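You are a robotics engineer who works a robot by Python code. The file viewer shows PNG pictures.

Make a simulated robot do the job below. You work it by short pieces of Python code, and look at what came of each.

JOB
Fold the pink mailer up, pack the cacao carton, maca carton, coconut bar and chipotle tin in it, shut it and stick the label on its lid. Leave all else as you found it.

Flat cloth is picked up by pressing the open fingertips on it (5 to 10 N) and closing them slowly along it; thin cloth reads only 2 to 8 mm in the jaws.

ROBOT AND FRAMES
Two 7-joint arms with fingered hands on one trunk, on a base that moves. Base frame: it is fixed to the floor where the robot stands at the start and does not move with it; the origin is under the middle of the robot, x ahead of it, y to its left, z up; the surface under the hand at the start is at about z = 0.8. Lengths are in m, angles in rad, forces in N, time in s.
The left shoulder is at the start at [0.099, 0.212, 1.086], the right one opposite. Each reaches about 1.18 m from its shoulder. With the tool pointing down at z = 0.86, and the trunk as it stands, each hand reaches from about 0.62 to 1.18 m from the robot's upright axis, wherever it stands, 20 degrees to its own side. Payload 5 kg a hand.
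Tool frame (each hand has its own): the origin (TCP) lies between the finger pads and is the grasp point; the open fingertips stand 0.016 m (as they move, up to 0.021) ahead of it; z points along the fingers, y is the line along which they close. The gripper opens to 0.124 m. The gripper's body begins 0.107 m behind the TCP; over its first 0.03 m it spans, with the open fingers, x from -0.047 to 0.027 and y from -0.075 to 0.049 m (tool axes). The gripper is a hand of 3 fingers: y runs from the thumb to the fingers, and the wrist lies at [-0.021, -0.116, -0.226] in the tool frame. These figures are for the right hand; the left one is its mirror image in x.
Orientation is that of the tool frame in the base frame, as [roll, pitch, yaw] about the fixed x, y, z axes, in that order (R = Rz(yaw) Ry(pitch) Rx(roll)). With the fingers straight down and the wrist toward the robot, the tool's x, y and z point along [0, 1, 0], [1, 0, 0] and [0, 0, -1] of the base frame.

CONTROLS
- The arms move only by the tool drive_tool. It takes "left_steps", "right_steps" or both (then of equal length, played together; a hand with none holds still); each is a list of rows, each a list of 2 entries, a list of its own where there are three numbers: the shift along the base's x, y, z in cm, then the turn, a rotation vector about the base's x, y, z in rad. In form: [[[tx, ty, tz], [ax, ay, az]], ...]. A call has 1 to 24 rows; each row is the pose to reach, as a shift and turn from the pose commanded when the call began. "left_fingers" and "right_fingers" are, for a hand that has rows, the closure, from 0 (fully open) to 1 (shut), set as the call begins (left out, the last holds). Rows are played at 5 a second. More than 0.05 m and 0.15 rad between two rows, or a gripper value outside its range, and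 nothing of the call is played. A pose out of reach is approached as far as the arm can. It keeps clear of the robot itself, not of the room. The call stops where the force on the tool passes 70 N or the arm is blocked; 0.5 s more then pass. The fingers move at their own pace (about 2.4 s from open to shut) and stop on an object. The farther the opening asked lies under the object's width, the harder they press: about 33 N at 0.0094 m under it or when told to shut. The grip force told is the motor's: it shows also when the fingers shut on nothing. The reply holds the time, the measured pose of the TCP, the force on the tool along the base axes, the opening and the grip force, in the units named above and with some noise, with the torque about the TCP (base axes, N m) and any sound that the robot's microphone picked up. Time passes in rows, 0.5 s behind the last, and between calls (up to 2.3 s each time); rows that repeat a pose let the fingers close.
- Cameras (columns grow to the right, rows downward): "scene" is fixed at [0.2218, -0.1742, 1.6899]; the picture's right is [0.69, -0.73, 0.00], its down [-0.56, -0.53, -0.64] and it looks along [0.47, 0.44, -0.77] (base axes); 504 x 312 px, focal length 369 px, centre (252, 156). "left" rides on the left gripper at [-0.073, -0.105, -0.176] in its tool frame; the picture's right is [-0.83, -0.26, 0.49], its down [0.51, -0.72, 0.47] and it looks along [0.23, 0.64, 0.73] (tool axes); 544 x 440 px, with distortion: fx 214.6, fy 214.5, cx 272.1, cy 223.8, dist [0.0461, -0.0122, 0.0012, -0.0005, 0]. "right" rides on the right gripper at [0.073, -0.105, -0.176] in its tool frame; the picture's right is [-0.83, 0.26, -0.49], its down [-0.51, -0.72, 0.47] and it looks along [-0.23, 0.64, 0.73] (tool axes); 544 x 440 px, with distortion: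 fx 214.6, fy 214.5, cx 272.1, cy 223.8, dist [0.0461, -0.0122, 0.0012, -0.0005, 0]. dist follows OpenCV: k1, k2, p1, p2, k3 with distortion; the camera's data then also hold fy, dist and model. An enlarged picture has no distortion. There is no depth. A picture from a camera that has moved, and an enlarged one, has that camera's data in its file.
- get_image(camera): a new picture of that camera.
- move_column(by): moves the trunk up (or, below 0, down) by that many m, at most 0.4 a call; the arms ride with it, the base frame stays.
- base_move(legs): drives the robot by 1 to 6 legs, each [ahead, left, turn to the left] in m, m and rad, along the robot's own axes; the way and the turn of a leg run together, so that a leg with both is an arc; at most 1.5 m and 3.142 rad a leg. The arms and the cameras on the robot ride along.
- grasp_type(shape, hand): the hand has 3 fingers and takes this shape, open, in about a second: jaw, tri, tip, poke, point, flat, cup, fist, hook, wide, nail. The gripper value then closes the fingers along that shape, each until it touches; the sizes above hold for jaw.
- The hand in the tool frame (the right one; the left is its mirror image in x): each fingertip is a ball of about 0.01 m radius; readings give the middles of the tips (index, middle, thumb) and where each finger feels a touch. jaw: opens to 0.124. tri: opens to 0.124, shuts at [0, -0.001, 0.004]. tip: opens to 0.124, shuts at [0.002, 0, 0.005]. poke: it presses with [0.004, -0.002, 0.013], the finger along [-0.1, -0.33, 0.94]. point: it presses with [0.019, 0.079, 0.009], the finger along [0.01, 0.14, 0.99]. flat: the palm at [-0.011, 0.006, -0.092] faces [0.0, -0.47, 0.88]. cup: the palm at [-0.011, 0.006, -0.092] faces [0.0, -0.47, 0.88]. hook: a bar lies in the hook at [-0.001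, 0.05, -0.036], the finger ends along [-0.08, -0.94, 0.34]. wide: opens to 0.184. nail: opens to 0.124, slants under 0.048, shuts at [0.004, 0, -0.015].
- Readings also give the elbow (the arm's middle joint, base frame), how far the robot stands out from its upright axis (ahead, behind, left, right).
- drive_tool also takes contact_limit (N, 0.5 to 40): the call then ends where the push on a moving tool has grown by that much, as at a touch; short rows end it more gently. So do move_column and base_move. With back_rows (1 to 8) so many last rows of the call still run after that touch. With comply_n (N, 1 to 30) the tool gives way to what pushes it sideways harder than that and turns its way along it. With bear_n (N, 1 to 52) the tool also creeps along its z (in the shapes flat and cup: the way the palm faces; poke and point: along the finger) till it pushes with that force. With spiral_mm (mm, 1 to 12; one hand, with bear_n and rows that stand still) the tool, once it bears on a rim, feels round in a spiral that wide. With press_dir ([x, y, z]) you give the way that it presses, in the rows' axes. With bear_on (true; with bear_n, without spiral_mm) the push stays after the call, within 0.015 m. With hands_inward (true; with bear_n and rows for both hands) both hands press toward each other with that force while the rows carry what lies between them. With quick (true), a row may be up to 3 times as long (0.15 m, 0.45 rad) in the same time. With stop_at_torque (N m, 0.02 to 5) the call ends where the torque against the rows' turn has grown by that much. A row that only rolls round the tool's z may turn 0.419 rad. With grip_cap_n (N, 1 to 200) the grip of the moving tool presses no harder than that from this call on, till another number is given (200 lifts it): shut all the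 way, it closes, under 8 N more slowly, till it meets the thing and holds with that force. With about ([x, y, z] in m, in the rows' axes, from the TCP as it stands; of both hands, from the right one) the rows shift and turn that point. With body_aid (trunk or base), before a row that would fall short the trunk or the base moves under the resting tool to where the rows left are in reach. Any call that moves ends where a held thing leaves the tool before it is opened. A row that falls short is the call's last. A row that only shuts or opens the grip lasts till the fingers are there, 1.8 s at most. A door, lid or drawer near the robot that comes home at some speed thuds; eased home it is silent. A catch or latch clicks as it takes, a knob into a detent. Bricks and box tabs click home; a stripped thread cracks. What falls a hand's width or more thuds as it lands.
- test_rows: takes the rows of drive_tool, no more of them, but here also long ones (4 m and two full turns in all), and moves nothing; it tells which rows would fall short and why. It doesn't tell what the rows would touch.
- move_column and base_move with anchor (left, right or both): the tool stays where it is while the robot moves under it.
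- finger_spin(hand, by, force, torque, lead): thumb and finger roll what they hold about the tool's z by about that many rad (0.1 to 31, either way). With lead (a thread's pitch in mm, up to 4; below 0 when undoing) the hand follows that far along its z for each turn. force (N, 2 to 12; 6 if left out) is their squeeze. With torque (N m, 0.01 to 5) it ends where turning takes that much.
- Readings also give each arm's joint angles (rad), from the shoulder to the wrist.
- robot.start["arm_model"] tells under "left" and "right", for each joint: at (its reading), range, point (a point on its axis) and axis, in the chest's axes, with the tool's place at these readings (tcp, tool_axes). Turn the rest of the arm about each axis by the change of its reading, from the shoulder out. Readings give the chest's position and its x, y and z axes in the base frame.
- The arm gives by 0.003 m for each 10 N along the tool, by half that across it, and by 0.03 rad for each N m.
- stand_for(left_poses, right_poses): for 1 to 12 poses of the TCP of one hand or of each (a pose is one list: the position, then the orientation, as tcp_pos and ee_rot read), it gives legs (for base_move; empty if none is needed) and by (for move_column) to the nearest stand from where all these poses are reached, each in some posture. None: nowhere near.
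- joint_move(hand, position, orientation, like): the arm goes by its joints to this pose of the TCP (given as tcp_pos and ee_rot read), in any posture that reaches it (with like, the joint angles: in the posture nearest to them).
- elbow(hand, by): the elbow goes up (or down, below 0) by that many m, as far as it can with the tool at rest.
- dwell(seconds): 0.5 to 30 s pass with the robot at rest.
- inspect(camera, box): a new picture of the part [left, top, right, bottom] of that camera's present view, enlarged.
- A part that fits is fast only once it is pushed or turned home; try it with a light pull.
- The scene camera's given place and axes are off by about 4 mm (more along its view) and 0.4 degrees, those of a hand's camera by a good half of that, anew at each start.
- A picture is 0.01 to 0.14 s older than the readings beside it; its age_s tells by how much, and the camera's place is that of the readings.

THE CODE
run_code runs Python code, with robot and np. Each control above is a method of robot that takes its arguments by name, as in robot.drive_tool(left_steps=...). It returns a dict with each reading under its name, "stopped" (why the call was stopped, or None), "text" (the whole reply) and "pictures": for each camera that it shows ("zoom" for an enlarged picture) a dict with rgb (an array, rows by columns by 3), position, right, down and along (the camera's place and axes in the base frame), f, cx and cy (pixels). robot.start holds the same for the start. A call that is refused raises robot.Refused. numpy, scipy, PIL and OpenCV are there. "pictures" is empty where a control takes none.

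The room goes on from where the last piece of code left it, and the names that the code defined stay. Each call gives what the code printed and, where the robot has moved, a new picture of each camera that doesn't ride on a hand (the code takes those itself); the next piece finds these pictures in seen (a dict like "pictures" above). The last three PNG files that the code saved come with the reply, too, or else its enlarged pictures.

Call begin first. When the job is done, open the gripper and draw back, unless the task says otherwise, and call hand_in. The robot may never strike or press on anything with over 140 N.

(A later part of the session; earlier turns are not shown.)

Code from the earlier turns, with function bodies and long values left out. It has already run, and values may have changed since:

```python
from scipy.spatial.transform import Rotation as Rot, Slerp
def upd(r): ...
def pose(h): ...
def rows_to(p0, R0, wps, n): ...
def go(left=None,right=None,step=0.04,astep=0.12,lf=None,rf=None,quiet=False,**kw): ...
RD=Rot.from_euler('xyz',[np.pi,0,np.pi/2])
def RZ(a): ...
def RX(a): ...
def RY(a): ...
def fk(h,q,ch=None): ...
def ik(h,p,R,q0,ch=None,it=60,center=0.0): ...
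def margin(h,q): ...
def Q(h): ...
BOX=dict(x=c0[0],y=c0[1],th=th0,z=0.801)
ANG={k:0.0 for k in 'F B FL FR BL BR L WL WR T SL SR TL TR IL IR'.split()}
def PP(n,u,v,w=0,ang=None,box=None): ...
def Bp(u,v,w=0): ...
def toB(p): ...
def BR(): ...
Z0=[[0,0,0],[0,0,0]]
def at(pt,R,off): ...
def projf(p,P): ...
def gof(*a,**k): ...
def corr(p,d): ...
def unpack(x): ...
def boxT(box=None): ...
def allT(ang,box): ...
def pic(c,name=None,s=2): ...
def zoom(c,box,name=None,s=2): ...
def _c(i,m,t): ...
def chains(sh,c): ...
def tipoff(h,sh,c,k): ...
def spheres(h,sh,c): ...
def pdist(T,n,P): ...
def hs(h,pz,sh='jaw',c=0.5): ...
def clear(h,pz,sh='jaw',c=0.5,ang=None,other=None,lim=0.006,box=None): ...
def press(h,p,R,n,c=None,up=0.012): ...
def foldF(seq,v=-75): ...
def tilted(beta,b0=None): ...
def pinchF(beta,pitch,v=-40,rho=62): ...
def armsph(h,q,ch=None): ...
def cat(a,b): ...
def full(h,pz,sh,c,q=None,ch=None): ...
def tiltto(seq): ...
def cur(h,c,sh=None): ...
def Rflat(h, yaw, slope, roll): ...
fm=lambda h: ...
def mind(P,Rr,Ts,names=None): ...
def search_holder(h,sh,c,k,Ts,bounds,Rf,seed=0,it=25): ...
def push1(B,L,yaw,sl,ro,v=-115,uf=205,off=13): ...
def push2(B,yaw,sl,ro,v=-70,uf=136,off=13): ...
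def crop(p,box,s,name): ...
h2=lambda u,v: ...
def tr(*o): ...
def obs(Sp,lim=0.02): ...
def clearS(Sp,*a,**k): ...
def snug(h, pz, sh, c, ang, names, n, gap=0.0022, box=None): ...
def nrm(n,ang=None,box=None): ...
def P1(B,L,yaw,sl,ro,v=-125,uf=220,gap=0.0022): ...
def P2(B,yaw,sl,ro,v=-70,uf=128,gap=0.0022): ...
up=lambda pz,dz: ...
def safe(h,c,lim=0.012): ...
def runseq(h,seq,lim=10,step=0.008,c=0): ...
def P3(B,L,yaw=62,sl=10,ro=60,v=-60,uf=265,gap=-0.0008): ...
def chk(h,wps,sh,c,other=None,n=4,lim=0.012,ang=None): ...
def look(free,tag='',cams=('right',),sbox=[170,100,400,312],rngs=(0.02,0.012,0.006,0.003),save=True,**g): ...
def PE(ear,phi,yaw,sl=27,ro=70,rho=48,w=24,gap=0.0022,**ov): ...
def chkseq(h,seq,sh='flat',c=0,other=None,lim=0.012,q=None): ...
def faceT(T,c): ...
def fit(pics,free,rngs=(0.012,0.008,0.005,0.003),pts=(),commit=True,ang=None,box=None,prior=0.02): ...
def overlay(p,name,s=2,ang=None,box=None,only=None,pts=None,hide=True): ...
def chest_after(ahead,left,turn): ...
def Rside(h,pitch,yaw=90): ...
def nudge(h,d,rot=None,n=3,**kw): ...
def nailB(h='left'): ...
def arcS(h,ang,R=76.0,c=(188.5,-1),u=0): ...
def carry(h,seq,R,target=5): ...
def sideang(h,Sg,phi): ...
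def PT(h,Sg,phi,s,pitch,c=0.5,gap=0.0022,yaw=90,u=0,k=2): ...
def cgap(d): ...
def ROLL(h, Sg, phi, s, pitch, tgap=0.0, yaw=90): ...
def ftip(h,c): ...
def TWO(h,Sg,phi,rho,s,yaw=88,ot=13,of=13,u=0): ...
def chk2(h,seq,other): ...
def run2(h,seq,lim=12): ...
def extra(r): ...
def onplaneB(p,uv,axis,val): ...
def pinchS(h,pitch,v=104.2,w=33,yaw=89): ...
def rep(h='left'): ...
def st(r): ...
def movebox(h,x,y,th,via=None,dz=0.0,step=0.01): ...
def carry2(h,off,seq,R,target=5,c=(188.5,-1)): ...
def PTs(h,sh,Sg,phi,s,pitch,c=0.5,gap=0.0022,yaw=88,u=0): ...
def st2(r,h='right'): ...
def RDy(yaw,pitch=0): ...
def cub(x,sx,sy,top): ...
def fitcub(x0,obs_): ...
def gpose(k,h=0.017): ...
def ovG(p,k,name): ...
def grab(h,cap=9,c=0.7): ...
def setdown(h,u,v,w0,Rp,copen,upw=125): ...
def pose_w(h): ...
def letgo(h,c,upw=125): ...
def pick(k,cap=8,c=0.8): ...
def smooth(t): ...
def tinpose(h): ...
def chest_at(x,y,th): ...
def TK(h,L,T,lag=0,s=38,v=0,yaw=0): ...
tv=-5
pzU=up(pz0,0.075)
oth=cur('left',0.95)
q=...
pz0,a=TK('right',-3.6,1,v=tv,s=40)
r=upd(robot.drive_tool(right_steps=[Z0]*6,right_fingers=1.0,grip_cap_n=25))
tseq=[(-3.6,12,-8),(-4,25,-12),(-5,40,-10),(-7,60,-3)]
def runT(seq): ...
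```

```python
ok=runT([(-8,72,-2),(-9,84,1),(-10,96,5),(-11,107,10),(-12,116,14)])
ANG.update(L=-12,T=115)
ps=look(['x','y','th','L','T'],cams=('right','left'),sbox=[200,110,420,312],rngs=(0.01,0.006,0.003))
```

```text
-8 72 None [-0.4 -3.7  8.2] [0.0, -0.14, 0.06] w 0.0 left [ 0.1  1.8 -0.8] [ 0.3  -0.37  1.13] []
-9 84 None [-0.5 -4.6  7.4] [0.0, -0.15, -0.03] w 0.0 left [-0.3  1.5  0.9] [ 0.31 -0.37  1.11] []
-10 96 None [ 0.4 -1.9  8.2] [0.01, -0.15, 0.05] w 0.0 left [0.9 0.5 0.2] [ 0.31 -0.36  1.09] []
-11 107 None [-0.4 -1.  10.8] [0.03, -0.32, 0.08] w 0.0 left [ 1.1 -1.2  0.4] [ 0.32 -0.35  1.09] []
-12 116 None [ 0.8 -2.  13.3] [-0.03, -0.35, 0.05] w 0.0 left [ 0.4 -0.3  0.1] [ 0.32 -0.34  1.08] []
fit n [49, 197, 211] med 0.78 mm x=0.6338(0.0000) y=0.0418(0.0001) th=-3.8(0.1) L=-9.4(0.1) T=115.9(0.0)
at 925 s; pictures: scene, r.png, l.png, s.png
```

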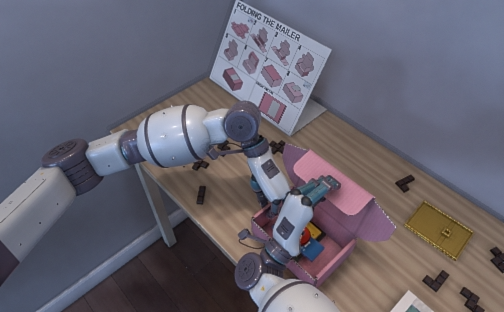

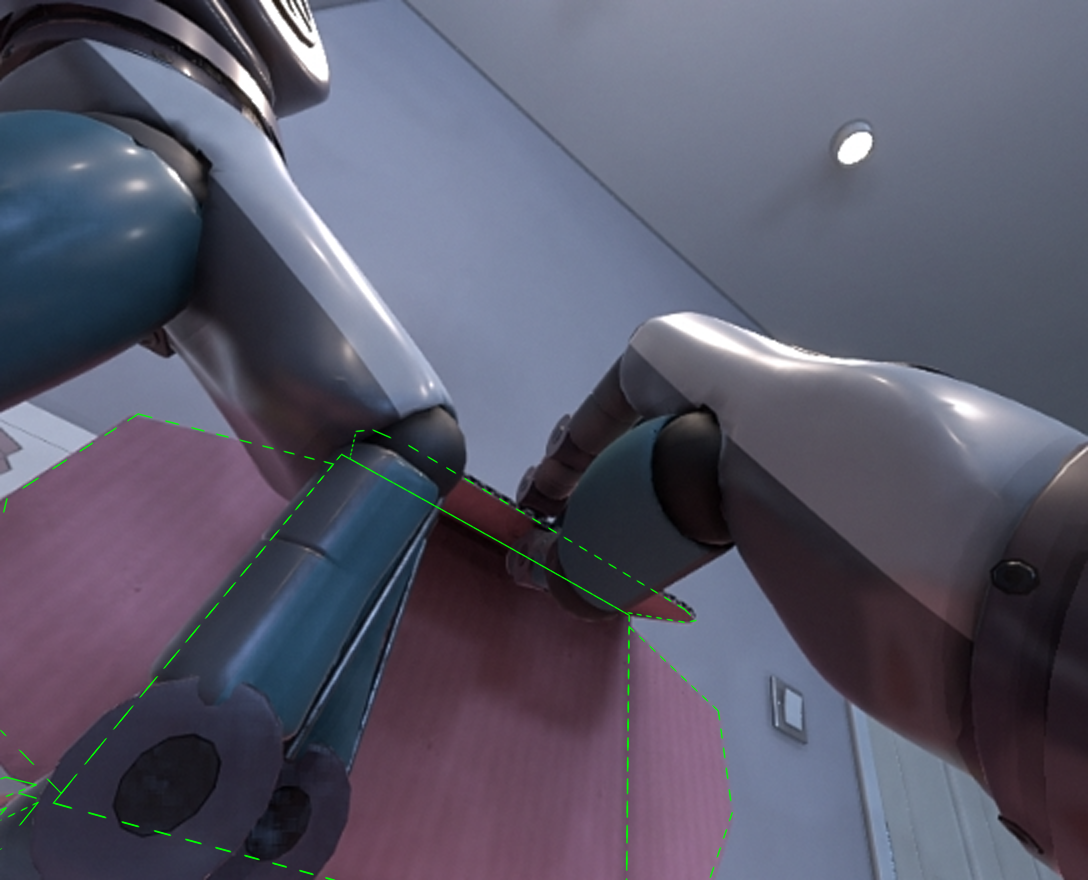

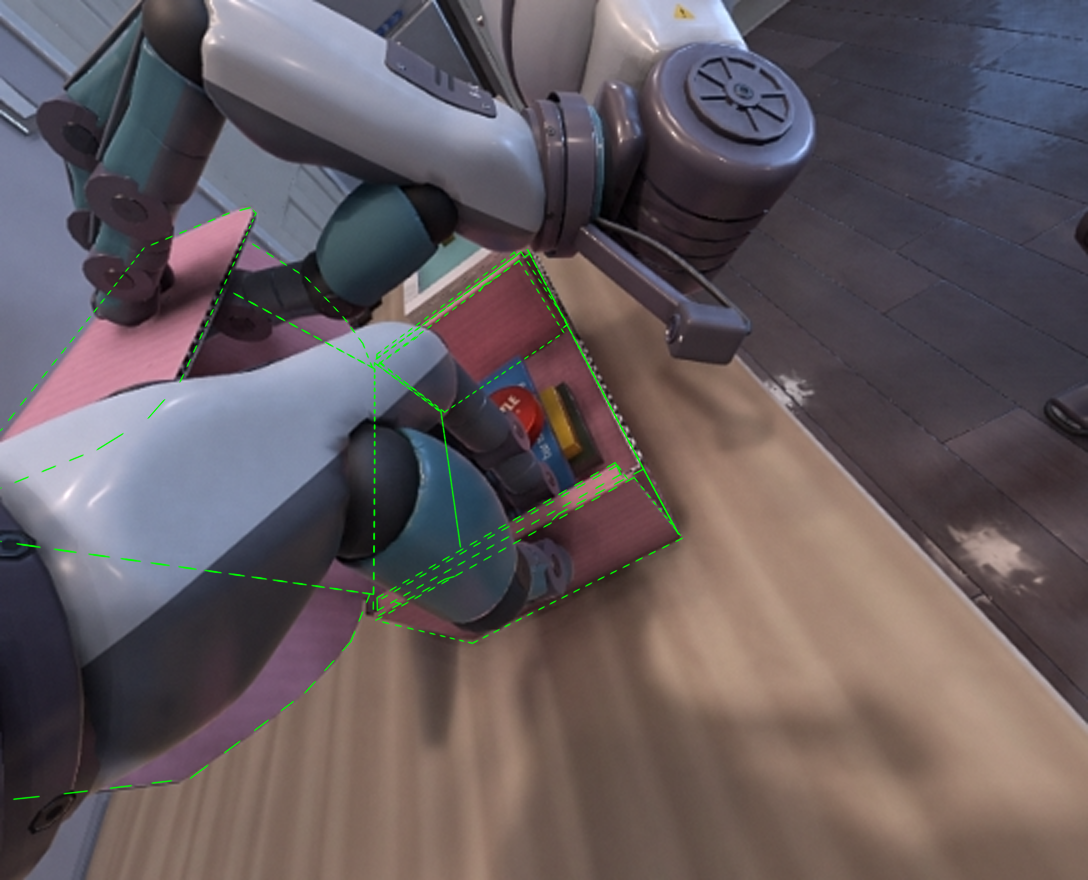

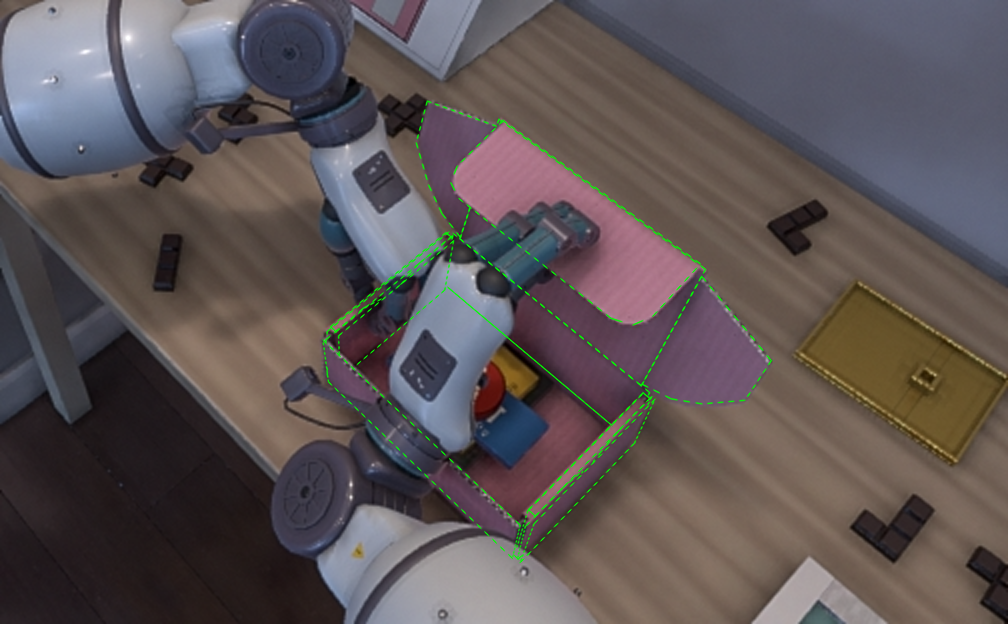

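```python
ok=runT([(-8,100,5),(-5,82,0)])
r=upd(robot.drive_tool(right_steps=[Z0]*3,right_fingers=0.7,grip_cap_n=200)); print(r.get('right_touch'),r['right_wrist_force'])
p,R=pose('right'); r=gof(right=[(p-R.apply([0,0,0.075]),R),(Bp(-60,-170,230),BR()*RZ(25)*RY(-55)*RD)],step=0.02,quiet=True)
ANG.update(L=-4,T=75)
ps=look(['x','y','th','L','T'],cams=('right','left'),sbox=[200,110,420,312],rngs=(0.012,0.006,0.003))
```

```text
-8 100 None [-0.6 -4.2  7.8] [-0.02, -0.2, -0.06] w 0.0 left [-0.7  1.9 -0.2] [ 0.32 -0.36  1.09] []
-5 82 None [-0.4 -2.6  3.9] [-0.01, -0.09, 0.0] w 0.0 left [-0.9  1.7 -0.2] [ 0.31 -0.38  1.11] []
None [0.2, -0.1, -0.1]
fit n [110, 219, 180] med 0.81 mm x=0.6348(0.0001) y=0.0427(0.0001) th=-3.0(0.1) L=-3.0(0.1) T=76.9(0.1)
at 932 s; pictures: scene, r.png, l.png, s.png
```

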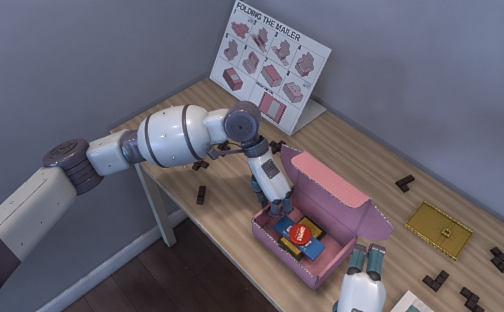

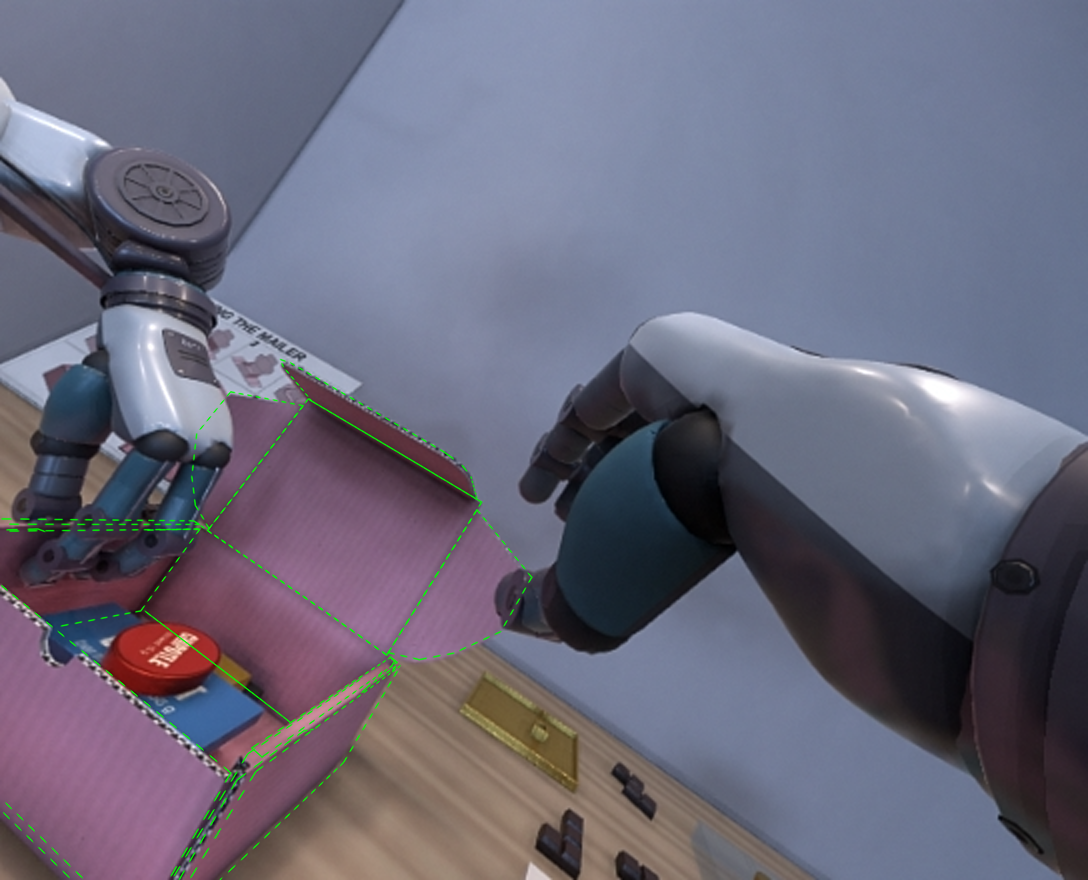

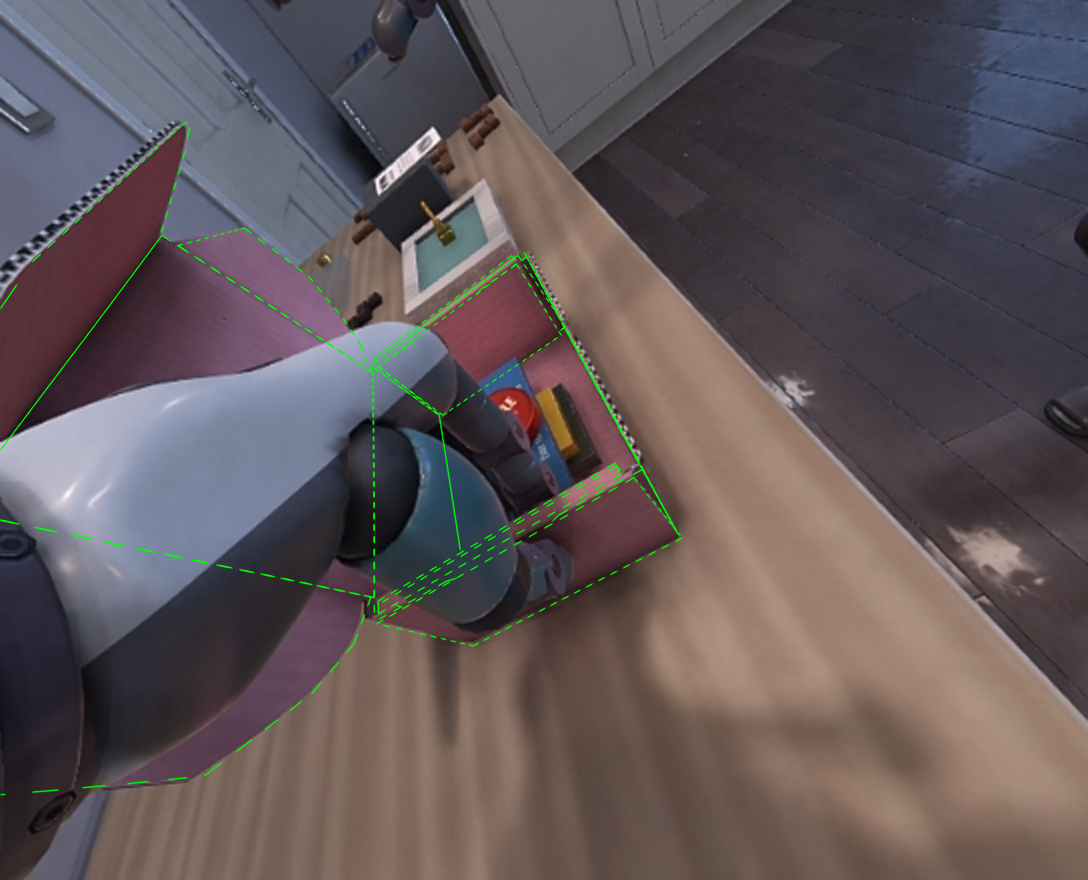

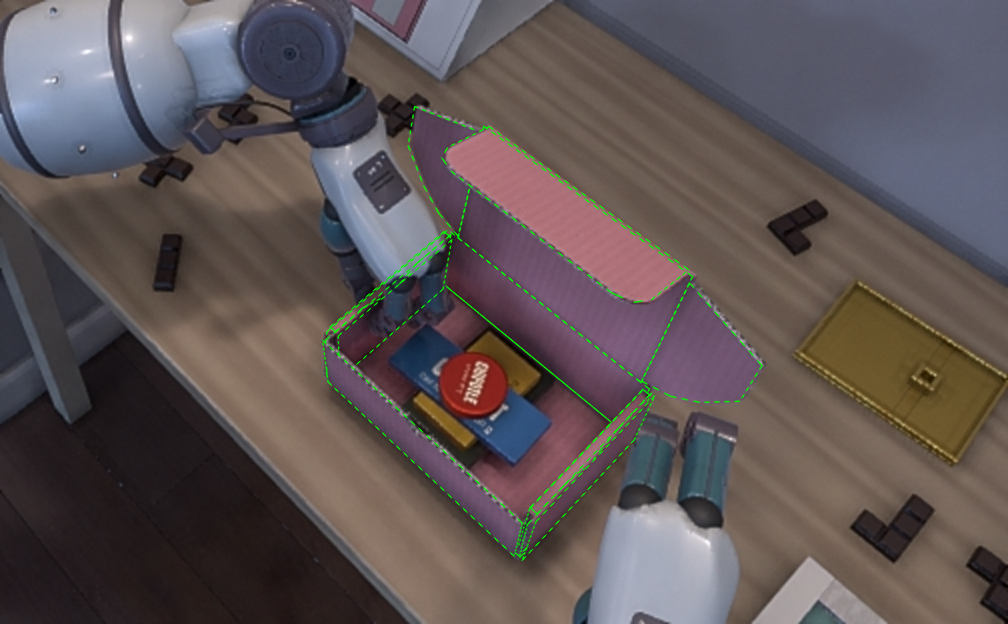

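```python
def WK(h,th,lag,tilt=25,b=45,aa=82,L=None):
    sv=1 if h=='left' else -1; n='WL' if h=='left' else 'WR'
    a=dict(ANG,WL=th,WR=th); 
    if L is not None: a['L']=L
    t=np.radians(th-lag); z=np.array([np.sin(t),-sv*np.cos(t),0]); y=np.array([np.cos(t),sv*np.sin(t),0])
    z=z*np.cos(np.radians(tilt))+np.array([0,0,-1])*np.sin(np.radians(tilt)); x=np.cross(y,z)
    R=BR()*Rot.from_matrix(np.c_[x,y,z])
    return at(PP(n,149+aa,sv*(96.5+b),-1.5,ang=a),R,np.array([0,0,0.004])),a
wseq=[(0,-10),(15,-12),(30,-8),(45,0),(60,8),(75,15)]
for tilt in (15,30,45):
    q={h:Q(h) for h in ('left','right')}
    for h in q:
        for w in rows_to(*pose(h),[WK(h,0,-10,tilt)[0]],[10]): q[h],e=ik(h,*w,q[h],center=0.03)
    print('tilt',tilt,np.round(q['left'],2),np.round(q['right'],2))
    for th,lag in wseq:
        Sp={}
        for h in q:
            pz_,a=WK(h,th,lag,tilt); q[h],e=ik(h,*pz_,q[h],center=0.03); Sp[h]=cat(hs(h,pz_,'jaw',0.97),armsph(h,q[h]))
        print('  ',th,'m%.2f %.2f'%(margin('left',q['left']),margin('right',q['right'])),np.round(fk('left',q['left'])[2][3],2),np.round(fk('right',q['right'])[2][3],2),clearS(Sp['right'],a,Sp['left'],lim=0.015),obs(Sp['left']))
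```

```text
tilt 15 [ 1.44  0.94 -0.7   1.73  1.44 -0.48  1.15] [ 2.38  0.87 -2.02  1.65  1.18  0.12  1.89]
   0 m0.79 0.57 [0.22 0.63 0.9 ] [ 0.18 -0.52  1.13] WR:tT -1 | hands tT-tT 261  #  
   15 m0.57 0.64 [0.2  0.61 0.85] [ 0.14 -0.51  0.92] WR:tT -1 | hands tT-tT 252  #  
   30 m0.46 0.53 [0.2  0.57 0.8 ] [ 0.14 -0.48  0.86] WR:tT -1 | hands tT-tT 240  #  
   45 m0.40 0.47 [0.2  0.53 0.76] [ 0.15 -0.44  0.82] WR:tT -0 | hands tT-tT 224  #  
   60 m0.37 0.44 [0.2  0.47 0.73] [ 0.15 -0.39  0.78] WR:tT -1 | hands tT-tT 204  #  
   75 m0.36 0.43 [0.2  0.41 0.7 ] [ 0.17 -0.33  0.75] WR:tT -1 | hands wr-wr 131  #  
tilt 30 [ 1.59  0.96 -0.8   1.75  1.28 -0.71  1.22] [ 2.07  0.9  -1.46  1.67  1.44 -0.43  1.29]
   0 m0.77 0.85 [0.24 0.63 0.94] [ 0.18 -0.52  1.04] WR:tT -1 | hands iT-iT 258  #  
   15 m0.57 0.65 [0.23 0.63 0.92] [ 0.17 -0.52  1.01] WR:tT -1 | hands tT-tT 252  #  
   30 m0.47 0.55 [0.24 0.61 0.9 ] [ 0.18 -0.51  0.98] WR:tT -1 | hands tT-tT 240  #  
   45 m0.42 0.49 [0.25 0.59 0.87] [ 0.19 -0.49  0.95] WR:tT -0 | hands tT-tT 224  #  
   60 m0.39 0.46 [0.26 0.55 0.85] [ 0.21 -0.46  0.92] WR:tT -1 | hands cam-cam 179  #  
   75 m0.37 0.43 [0.28 0.51 0.83] [ 0.23 -0.42  0.89] WR:iT -1 | hands cam-cam 110  #  
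tilt 45 [ 1.73  0.93 -0.88  1.75  1.17 -0.95  1.22] [ 2.07  0.84 -1.35  1.67  1.29 -0.75  1.28]
   0 m0.77 0.85 [0.27 0.62 0.97] [ 0.2  -0.5   1.05] WR:tT -1 | hands iT-iT 255  #  
   15 m0.61 0.68 [0.27 0.62 0.97] [ 0.2  -0.5   1.04] WR:mT -1 | hands tT-tT 252  #  
   30 m0.52 0.60 [0.28 0.6  0.96] [ 0.21 -0.49  1.03] WR:tT -1 | hands cam-cam 220  #  
   45 m0.48 0.56 [0.29 0.59 0.95] [ 0.22 -0.48  1.01] WR:tT -0 | hands cam-cam 175  #  
   60 m0.39 0.49 [0.31 0.57 0.95] [ 0.24 -0.46  1.  ] WR:iT -1 | hands cam-cam 123  #  
   75 m0.22 0.31 [0.33 0.53 0.94] [ 0.26 -0.43  0.99] WR:iT -1 | hands cam-cam 65  #
at 932 s; pictures: none, as the robot has not moved
```

```python
r=upd(robot.drive_tool(left_steps=[Z0]*2,left_fingers=0.72,grip_cap_n=200))
p,R=pose('left'); b=toB(p)
TILT=35
def back(pz,d): return (pz[0]-pz[1].apply([0,0,d]),pz[1])
wl,_=WK('left',0,-10,TILT); wr,_=WK('right',0,-10,TILT)
WL_=[(Bp(b[0]-8,b[1],108),R),(Bp(-30,200,140),R),back(wl,0.075)]
WR_=[pose('right'),(Bp(-10,-215,215),BR()*RZ(50)*RY(-55)*RD),back(wr,0.075)]
chk('left',WL_+[wl],'jaw',0.7,n=3,lim=0.02); chk('right',WR_[1:]+[wr],'jaw',0.7,n=3,lim=0.02)
```

```text
[-17. 102.  75.] FL:tT 16 | SL:tT 12 | TL:tT 13 | IL:mT 16  #  m0.58
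[-19. 102.  92.] SL:tT 14 | TL:tT 14 | IL:mT 18  #  m0.56
[-22. 102. 108.] T:palm 14  #  m0.55
[-25. 135. 119.]   #  m0.52
[-27. 167. 129.]   #  m0.49
[-30. 200. 140.]   #  m0.46
[  4. 202. 161.]   #  m0.72
[ 38. 203. 183.]   #  m0.92
[ 72. 205. 204.]   #  m0.78
[ 75. 185. 190.] WL:iT 16  #  m0.77
[ 79. 165. 176.] WL:iT 13  #  m0.77
[ 82. 145. 161.] WL:tT 16  #  m0.77
[ -46. -186.  224.]   #  m0.36
[ -28. -200.  220.]   #  m0.50
[ -10. -215.  215.]   #  m0.66
[  17. -212.  211.]   #  m0.03
[  44. -208.  208.]   #  m0.03
[  72. -205.  204.]   #  m0.03
[  75. -185.  190.] WR:iT 18  #  m0.04
[  79. -165.  176.] WR:iT 15  #  m0.04
[  82. -145.  161.] WR:tT 15  #  m0.05
at 934 s; pictures: scene
```

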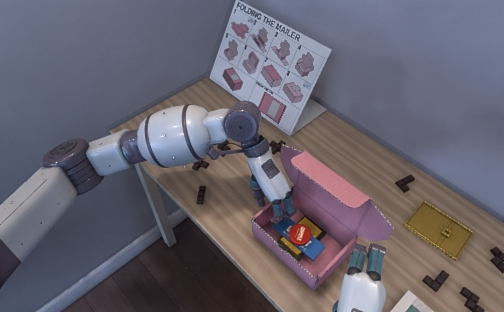

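```python
print(Q('right'))
WR_=[(Bp(-50,-190,235),BR()*RZ(15)*RY(-25)*RD),(Bp(20,-215,215),BR()*RX(25)*RY(-5)*RD),back(wr,0.075)]
q=Q('right'); prev=pose('right')
for w in WR_+[wr]:
    for pz_ in rows_to(*prev,[w],[3]):
        Sp,q=full('right',pz_,'jaw',0.7,q); print(np.round(q,2),'m%.2f'%margin('right',q),clearS(Sp,lim=0.02))
    prev=w
```

```text
[ 2.548  1.138 -2.025  2.278 -0.288 -0.658  1.934]
[ 2.73  1.08 -2.13  2.26  0.1  -0.65  1.74] m0.24   # 
[ 2.91  1.   -2.25  2.22  0.45 -0.65  1.59] m0.06   # 
[ 2.92  0.95 -2.19  2.14  0.85 -0.71  1.32] m0.04   # 
[ 2.92  0.92 -2.22  2.03  1.07 -0.64  1.28] m0.05   # 
[ 2.9   0.88 -2.24  1.91  1.33 -0.59  1.19] m0.06   # 
[ 2.86  0.86 -2.23  1.78  1.62 -0.58  1.06] m0.11   # 
[ 2.78  0.88 -2.19  1.74  1.71 -0.48  1.06] m0.18   # 
[ 2.69  0.91 -2.13  1.7   1.82 -0.38  1.04] m0.27   # 
[ 2.58  0.92 -2.05  1.66  1.95 -0.3   0.99] m0.39   # 
[ 2.59  0.88 -2.1   1.67  1.9  -0.24  1.07] m0.37 WR:iT 18  # 
[ 2.62  0.83 -2.17  1.67  1.84 -0.18  1.16] m0.35 WR:iT 15  # 
[ 2.66  0.76 -2.27  1.67  1.78 -0.09  1.28] m0.29 WR:tT 15  #
at 934 s; pictures: none, as the robot has not moved
```

```python
r=gof(left=WL_,lf=0.7,step=0.02,astep=0.1,quiet=True); print(r['stopped'],r['left_elbow'],np.round(Q('left'),2),extra(r))
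r=gof(right=WR_[:2],rf=0.7,step=0.025,astep=0.1,quiet=True); print(r['stopped'],r['right_elbow'],np.round(Q('right'),2),extra(r))
if r['right_elbow'][2]>1.1: r=upd(robot.elbow(hand='right',by=1.06-r['right_elbow'][2]))
r=gof(right=WR_[2],step=0.025,astep=0.1,quiet=True); print(r['stopped'],r['right_elbow'],np.round(Q('right'),2),extra(r))
ps=look(['x','y','th','L','T','WL','WR'],cams=('right','left'),sbox=[200,110,420,312],rngs=(0.008,0.005,0.003))
```

```text
None [0.2218, 0.6684, 1.0054] [ 1.77  1.09 -0.93  1.74  1.45 -0.75  1.13] []
None [0.1422, -0.5309, 1.1945] [ 2.57  0.94 -1.83  1.78  1.47 -0.79  1.05] []
None [0.1596, -0.5275, 1.0015] [ 1.86  0.92 -1.03  1.67  1.44 -0.76  1.11] []
fit n [115, 51, 211] med 0.83 mm x=0.6352(0.0002) y=0.0436(0.0001) th=-3.8(0.1) L=-4.2(0.2) T=80.0(0.7) WL=2.7(0.5) WR=3.0(0.5)
at 948 s; pictures: scene, r.png, l.png, s.png
```

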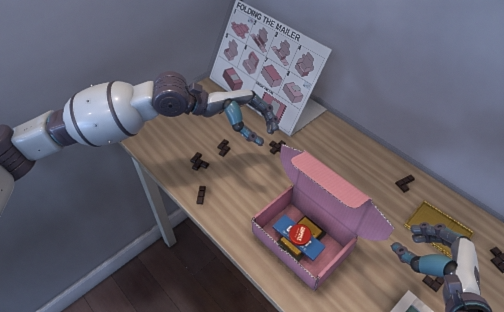

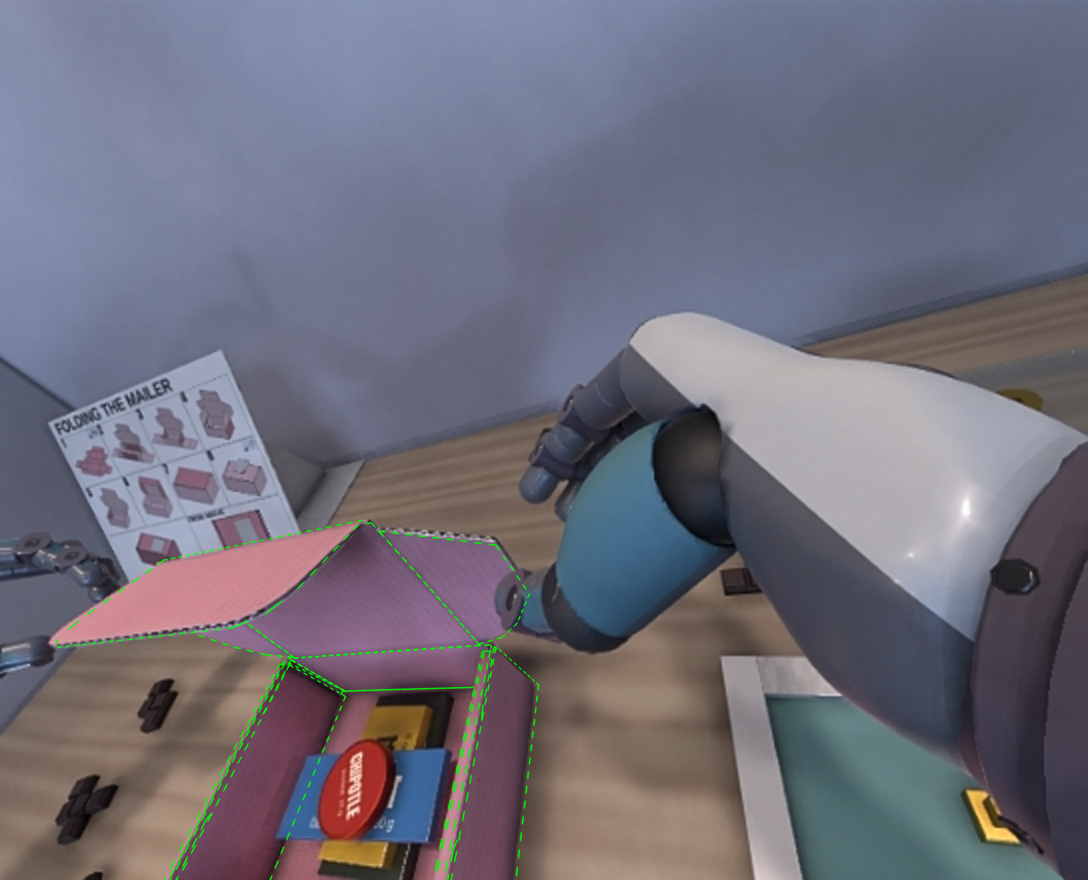

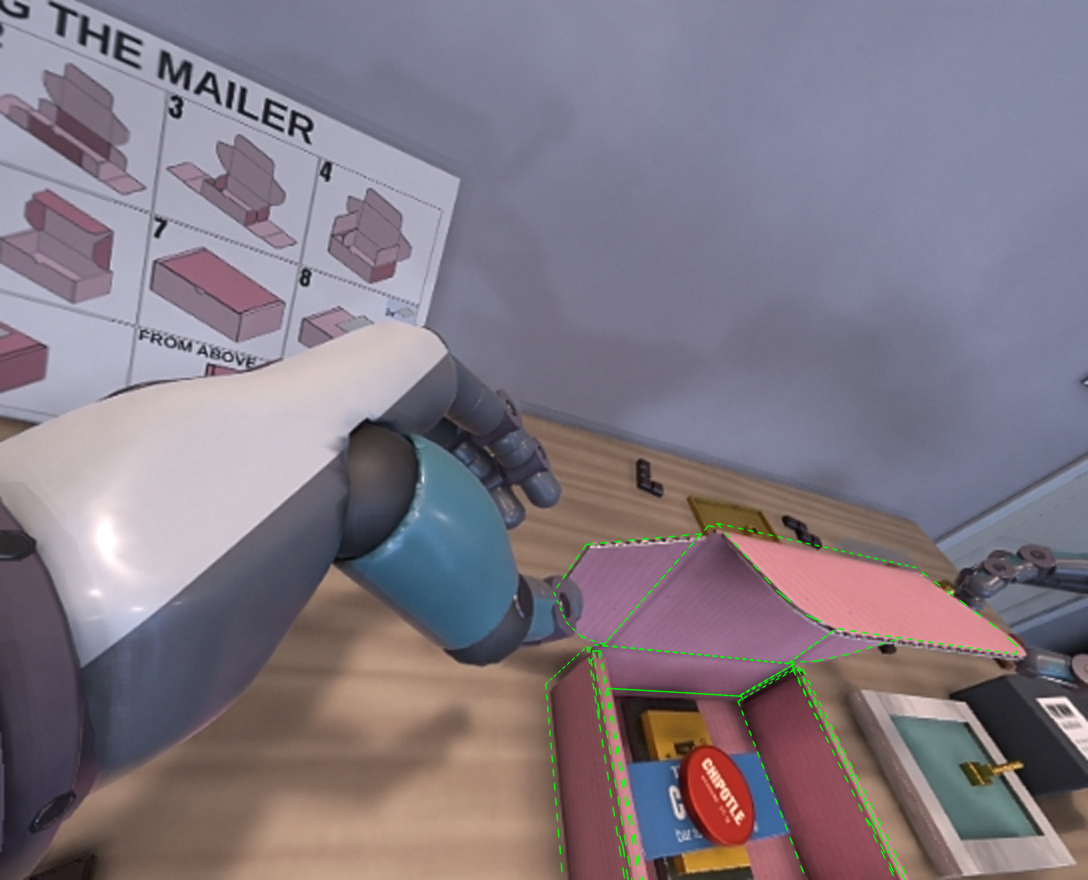

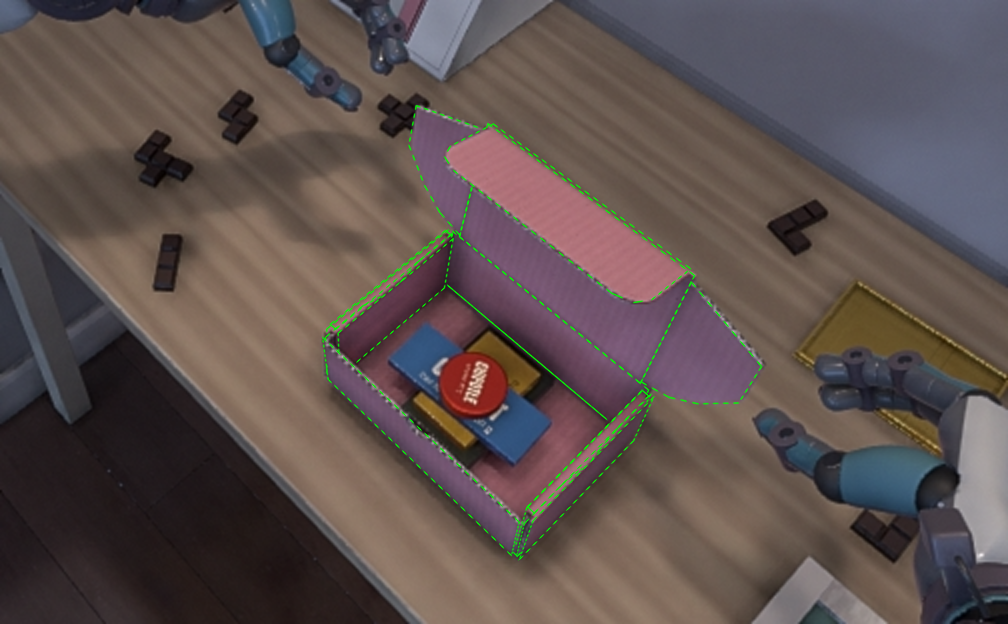

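```python
def both(th,lag,dv=0,**k):
    l,a=WK('left',th,lag,TILT,**k); r_,a=WK('right',th,lag,TILT,**k); d=BR().apply([0,dv/1000,0])
    return (l[0]+d,l[1]),(r_[0]-d,r_[1]),a
l,r_,a=both(2,-8)
r=go(left=l,right=r_,step=0.012,quiet=True); print(r['left_wrist_force'],r['right_wrist_force'],r.get('left_touch'),r.get('right_touch'))
r=upd(robot.drive_tool(left_steps=[Z0]*6,right_steps=[Z0]*6,left_fingers=1.0,right_fingers=1.0,grip_cap_n=22)); print(r['left_grasp_force'],r['right_grasp_force'],r.get('left_touch'),r.get('right_touch'))
dv=0
def runW(seq):
    global dv
    for th,lag in seq:
        l,r_,a=both(th,lag,dv)
        r=go(left=l,right=r_,step=0.005,astep=0.06,quiet=True); Fl=BR().inv().apply(r['left_wrist_force']); Fr=BR().inv().apply(r['right_wrist_force'])
        sq=(Fl[1]-Fr[1])/2
        print(th,'dv %.1f'%dv,r['stopped'],Fl.round(1),Fr.round(1),r['left_wrist_torque'][2],r['right_wrist_torque'][2],np.round(r['left_elbow'],2),np.round(r['right_elbow'],2),extra(r))
        if abs(sq)>5: dv+=np.clip((sq-4*np.sign(sq))/3,-2,2)
        if r['stopped'] or max(np.linalg.norm(Fl),np.linalg.norm(Fr))>16: return False
    return True
ok=runW([(12,-12),(24,-13),(36,-10),(48,-4),(60,3),(72,10),(82,17)])
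ANG.update(WL=80,WR=80)
ps=look(['x','y','th','L','WL','WR'],cams=('right','left'),sbox=[200,110,420,312],rngs=(0.012,0.006,0.003))
```

```text
[0.6, -0.5, 0.8] [-1.0, 0.3, 0.1] None None
22.1 22.2 [[-0.0068, -0.0008, 0.0035], [0.0163, -0.0004, 0.0022], [0.0, -0.0039, 0.0046]] [[0.0091, -0.0015, 0.0037], [-0.0151, -0.0001, 0.0027], [0.0009, -0.0037, 0.0041]]
12 dv 0.0 None [-0.7 -0.4 -0.9] [-0.   0.1  0.9] -0.12 0.04 [0.25 0.64 0.97] [ 0.18 -0.51  0.97] []
24 dv 0.0 None [ 0.8  0.9 -1.4] [ 0.  -1.8  0.1] -0.11 0.06 [0.26 0.63 0.96] [ 0.18 -0.49  0.96] []
36 dv 0.0 None [ 0.7  3.5 -2.8] [ 0.5 -4.7  1.3] -0.01 0.04 [0.27 0.61 0.95] [ 0.2  -0.47  0.95] []
48 dv 0.0 None [-0.2  5.5 -1.3] [ 1.1 -6.1  0.1] 0.1 -0.06 [0.28 0.59 0.94] [ 0.22 -0.46  0.95] []
60 dv 0.6 None [-0.6  4.7 -1.3] [-0.3 -5.4  1.1] 0.14 -0.13 [0.3  0.58 0.93] [ 0.23 -0.44  0.94] []
72 dv 1.0 None [ 0.5  5.9 -1.6] [-0.1 -6.1 -0.4] 0.18 -0.18 [0.31 0.56 0.94] [ 0.25 -0.43  0.94] []
82 dv 1.6 None [ 0.2  8.  -1.6] [ 0.1 -9.  -0.7] 0.33 -0.33 [0.32 0.54 0.93] [ 0.26 -0.41  0.94] []
fit n [109, 113, 109] med 1.13 mm x=0.6352(0.0001) y=0.0516(0.0001) th=-4.9(0.1) L=-8.4(0.3) WL=92.4(1.0) WR=74.9(0.8)
at 960 s; pictures: scene, r.png, l.png, s.png
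```

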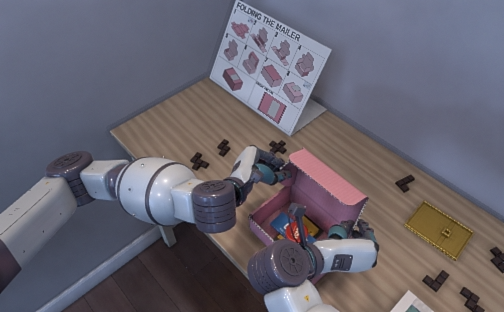

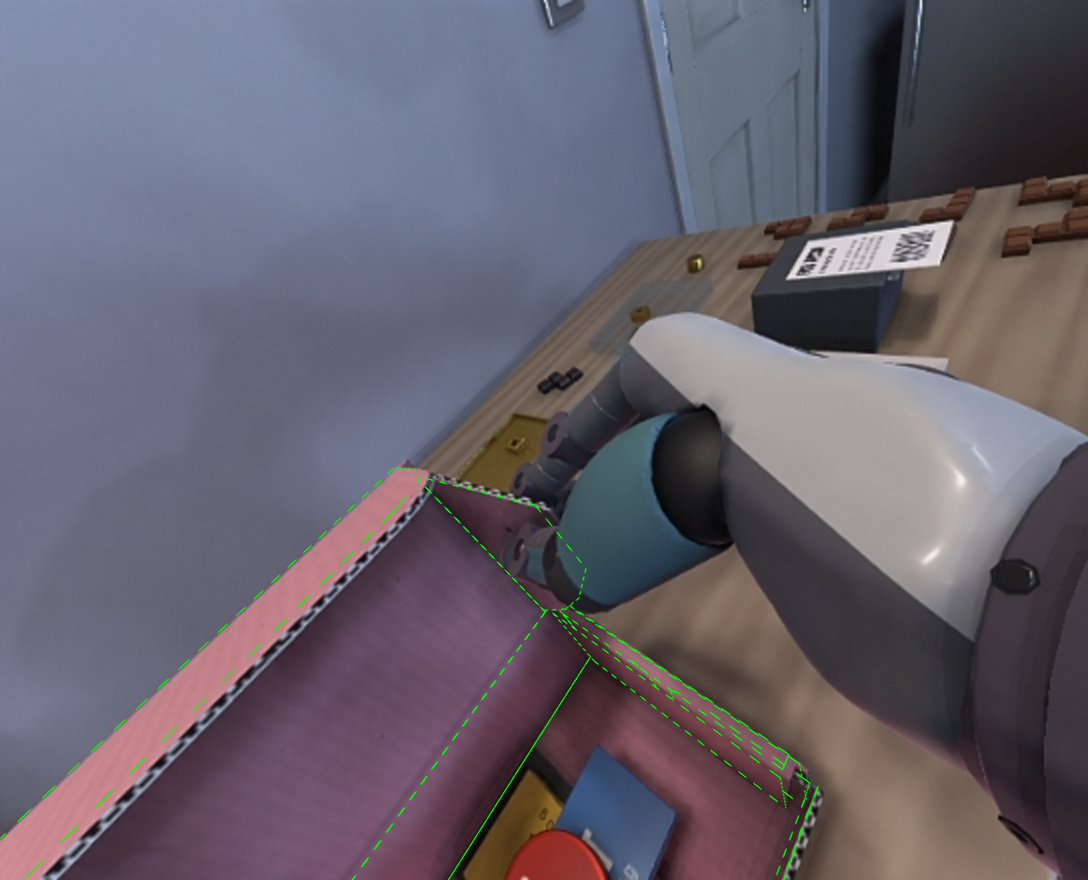

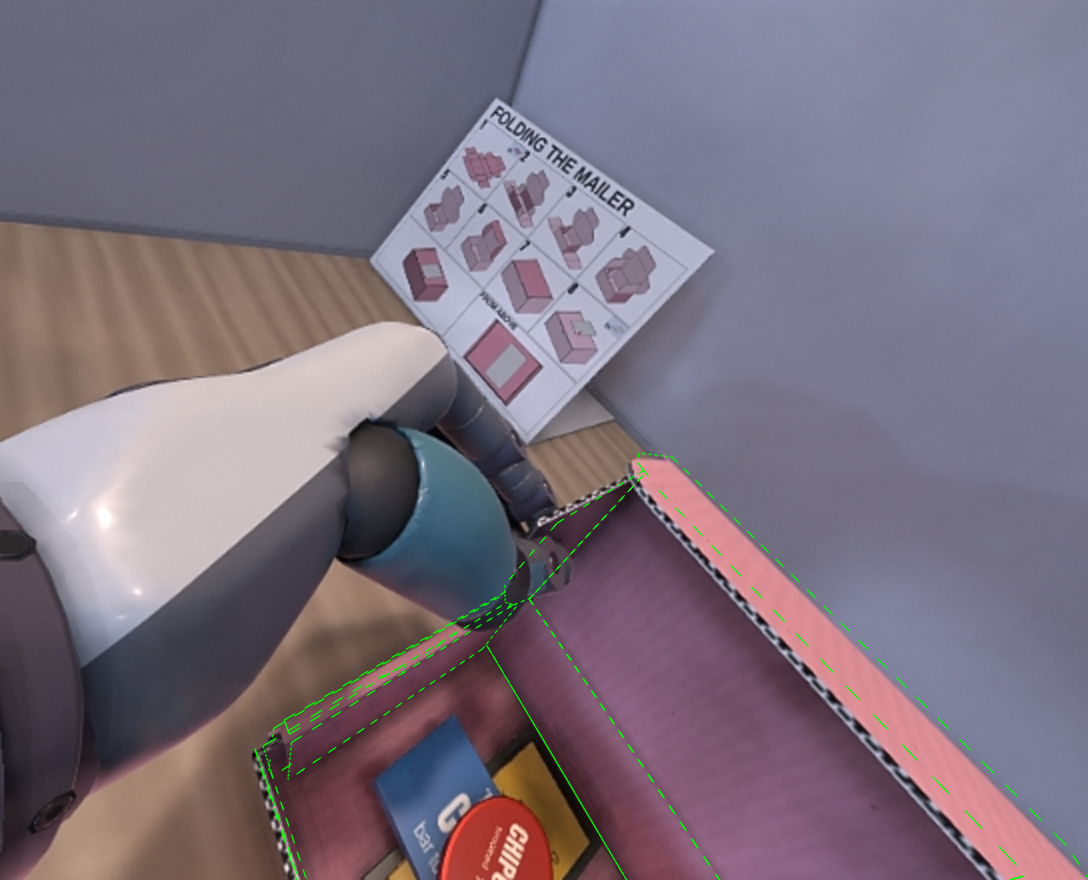

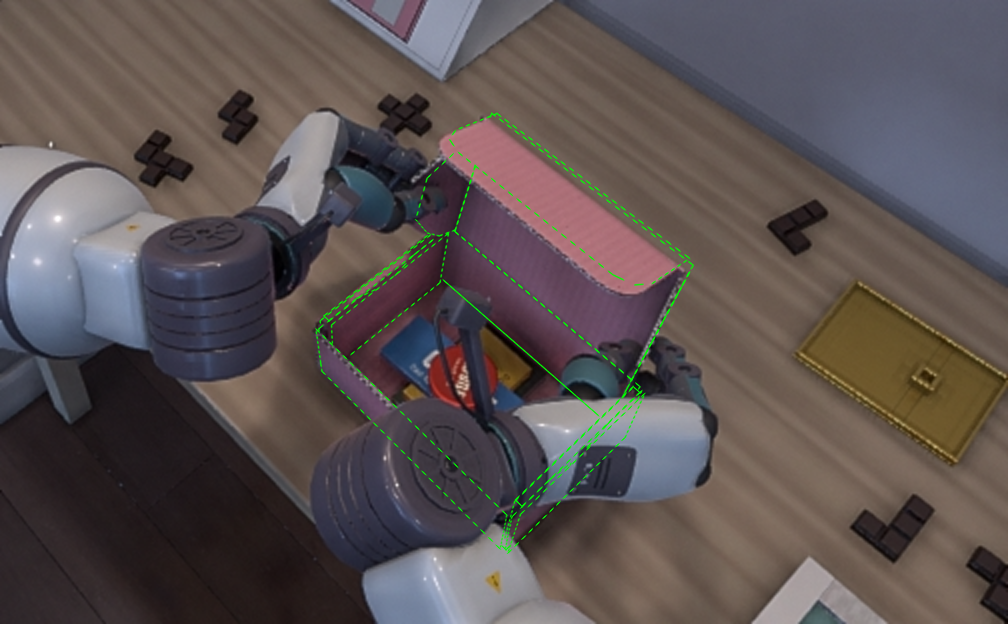

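```python
BOX.update(x=0.6352,y=0.0436,th=-3.8); ANG.update(L=-4.2)
ok=runW([(68,8),(54,0)])
r=upd(robot.drive_tool(left_steps=[Z0]*3,right_steps=[Z0]*3,left_fingers=0.68,right_fingers=0.68,grip_cap_n=200)); print(r.get('left_touch'),r.get('right_touch'))
l=back(pose('left'),0.07); r_=back(pose('right'),0.07)
r=gof(left=[l,(Bp(-40,235,215),l[1])],right=[r_,(Bp(-40,-235,215),r_[1])],step=0.015,quiet=True); print(r['left_elbow'],r['right_elbow'],obs(cur('left',0.7)),obs(cur('right',0.7)))
ANG.update(WL=55,WR=48)
ps=look(['x','y','th','L','T','WL','WR'],cams=('right','left'),sbox=[200,110,420,312],rngs=(0.012,0.006,0.003))
```

```text
68 dv 3.1 None [-0.1  3.4 -0.9] [-0.6 -3.2 -1.7] 0.11 -0.08 [0.31 0.56 0.94] [ 0.24 -0.43  0.94] []
54 dv 3.1 None [ 0.6  1.  -2.2] [-1.  -1.3 -1.6] 0.02 0.02 [0.29 0.59 0.94] [ 0.22 -0.45  0.94] []
None None
[0.1836, 0.6935, 1.0032] [0.114, -0.5473, 0.9852]  
fit n [64, 46, 195] med 0.75 mm x=0.6339(0.0002) y=0.0503(0.0002) th=-5.5(0.1) L=-3.6(0.2) T=75.4(2.8) WL=59.7(0.4) WR=43.8(0.3)
at 968 s; pictures: scene, r.png, l.png, s.png
```

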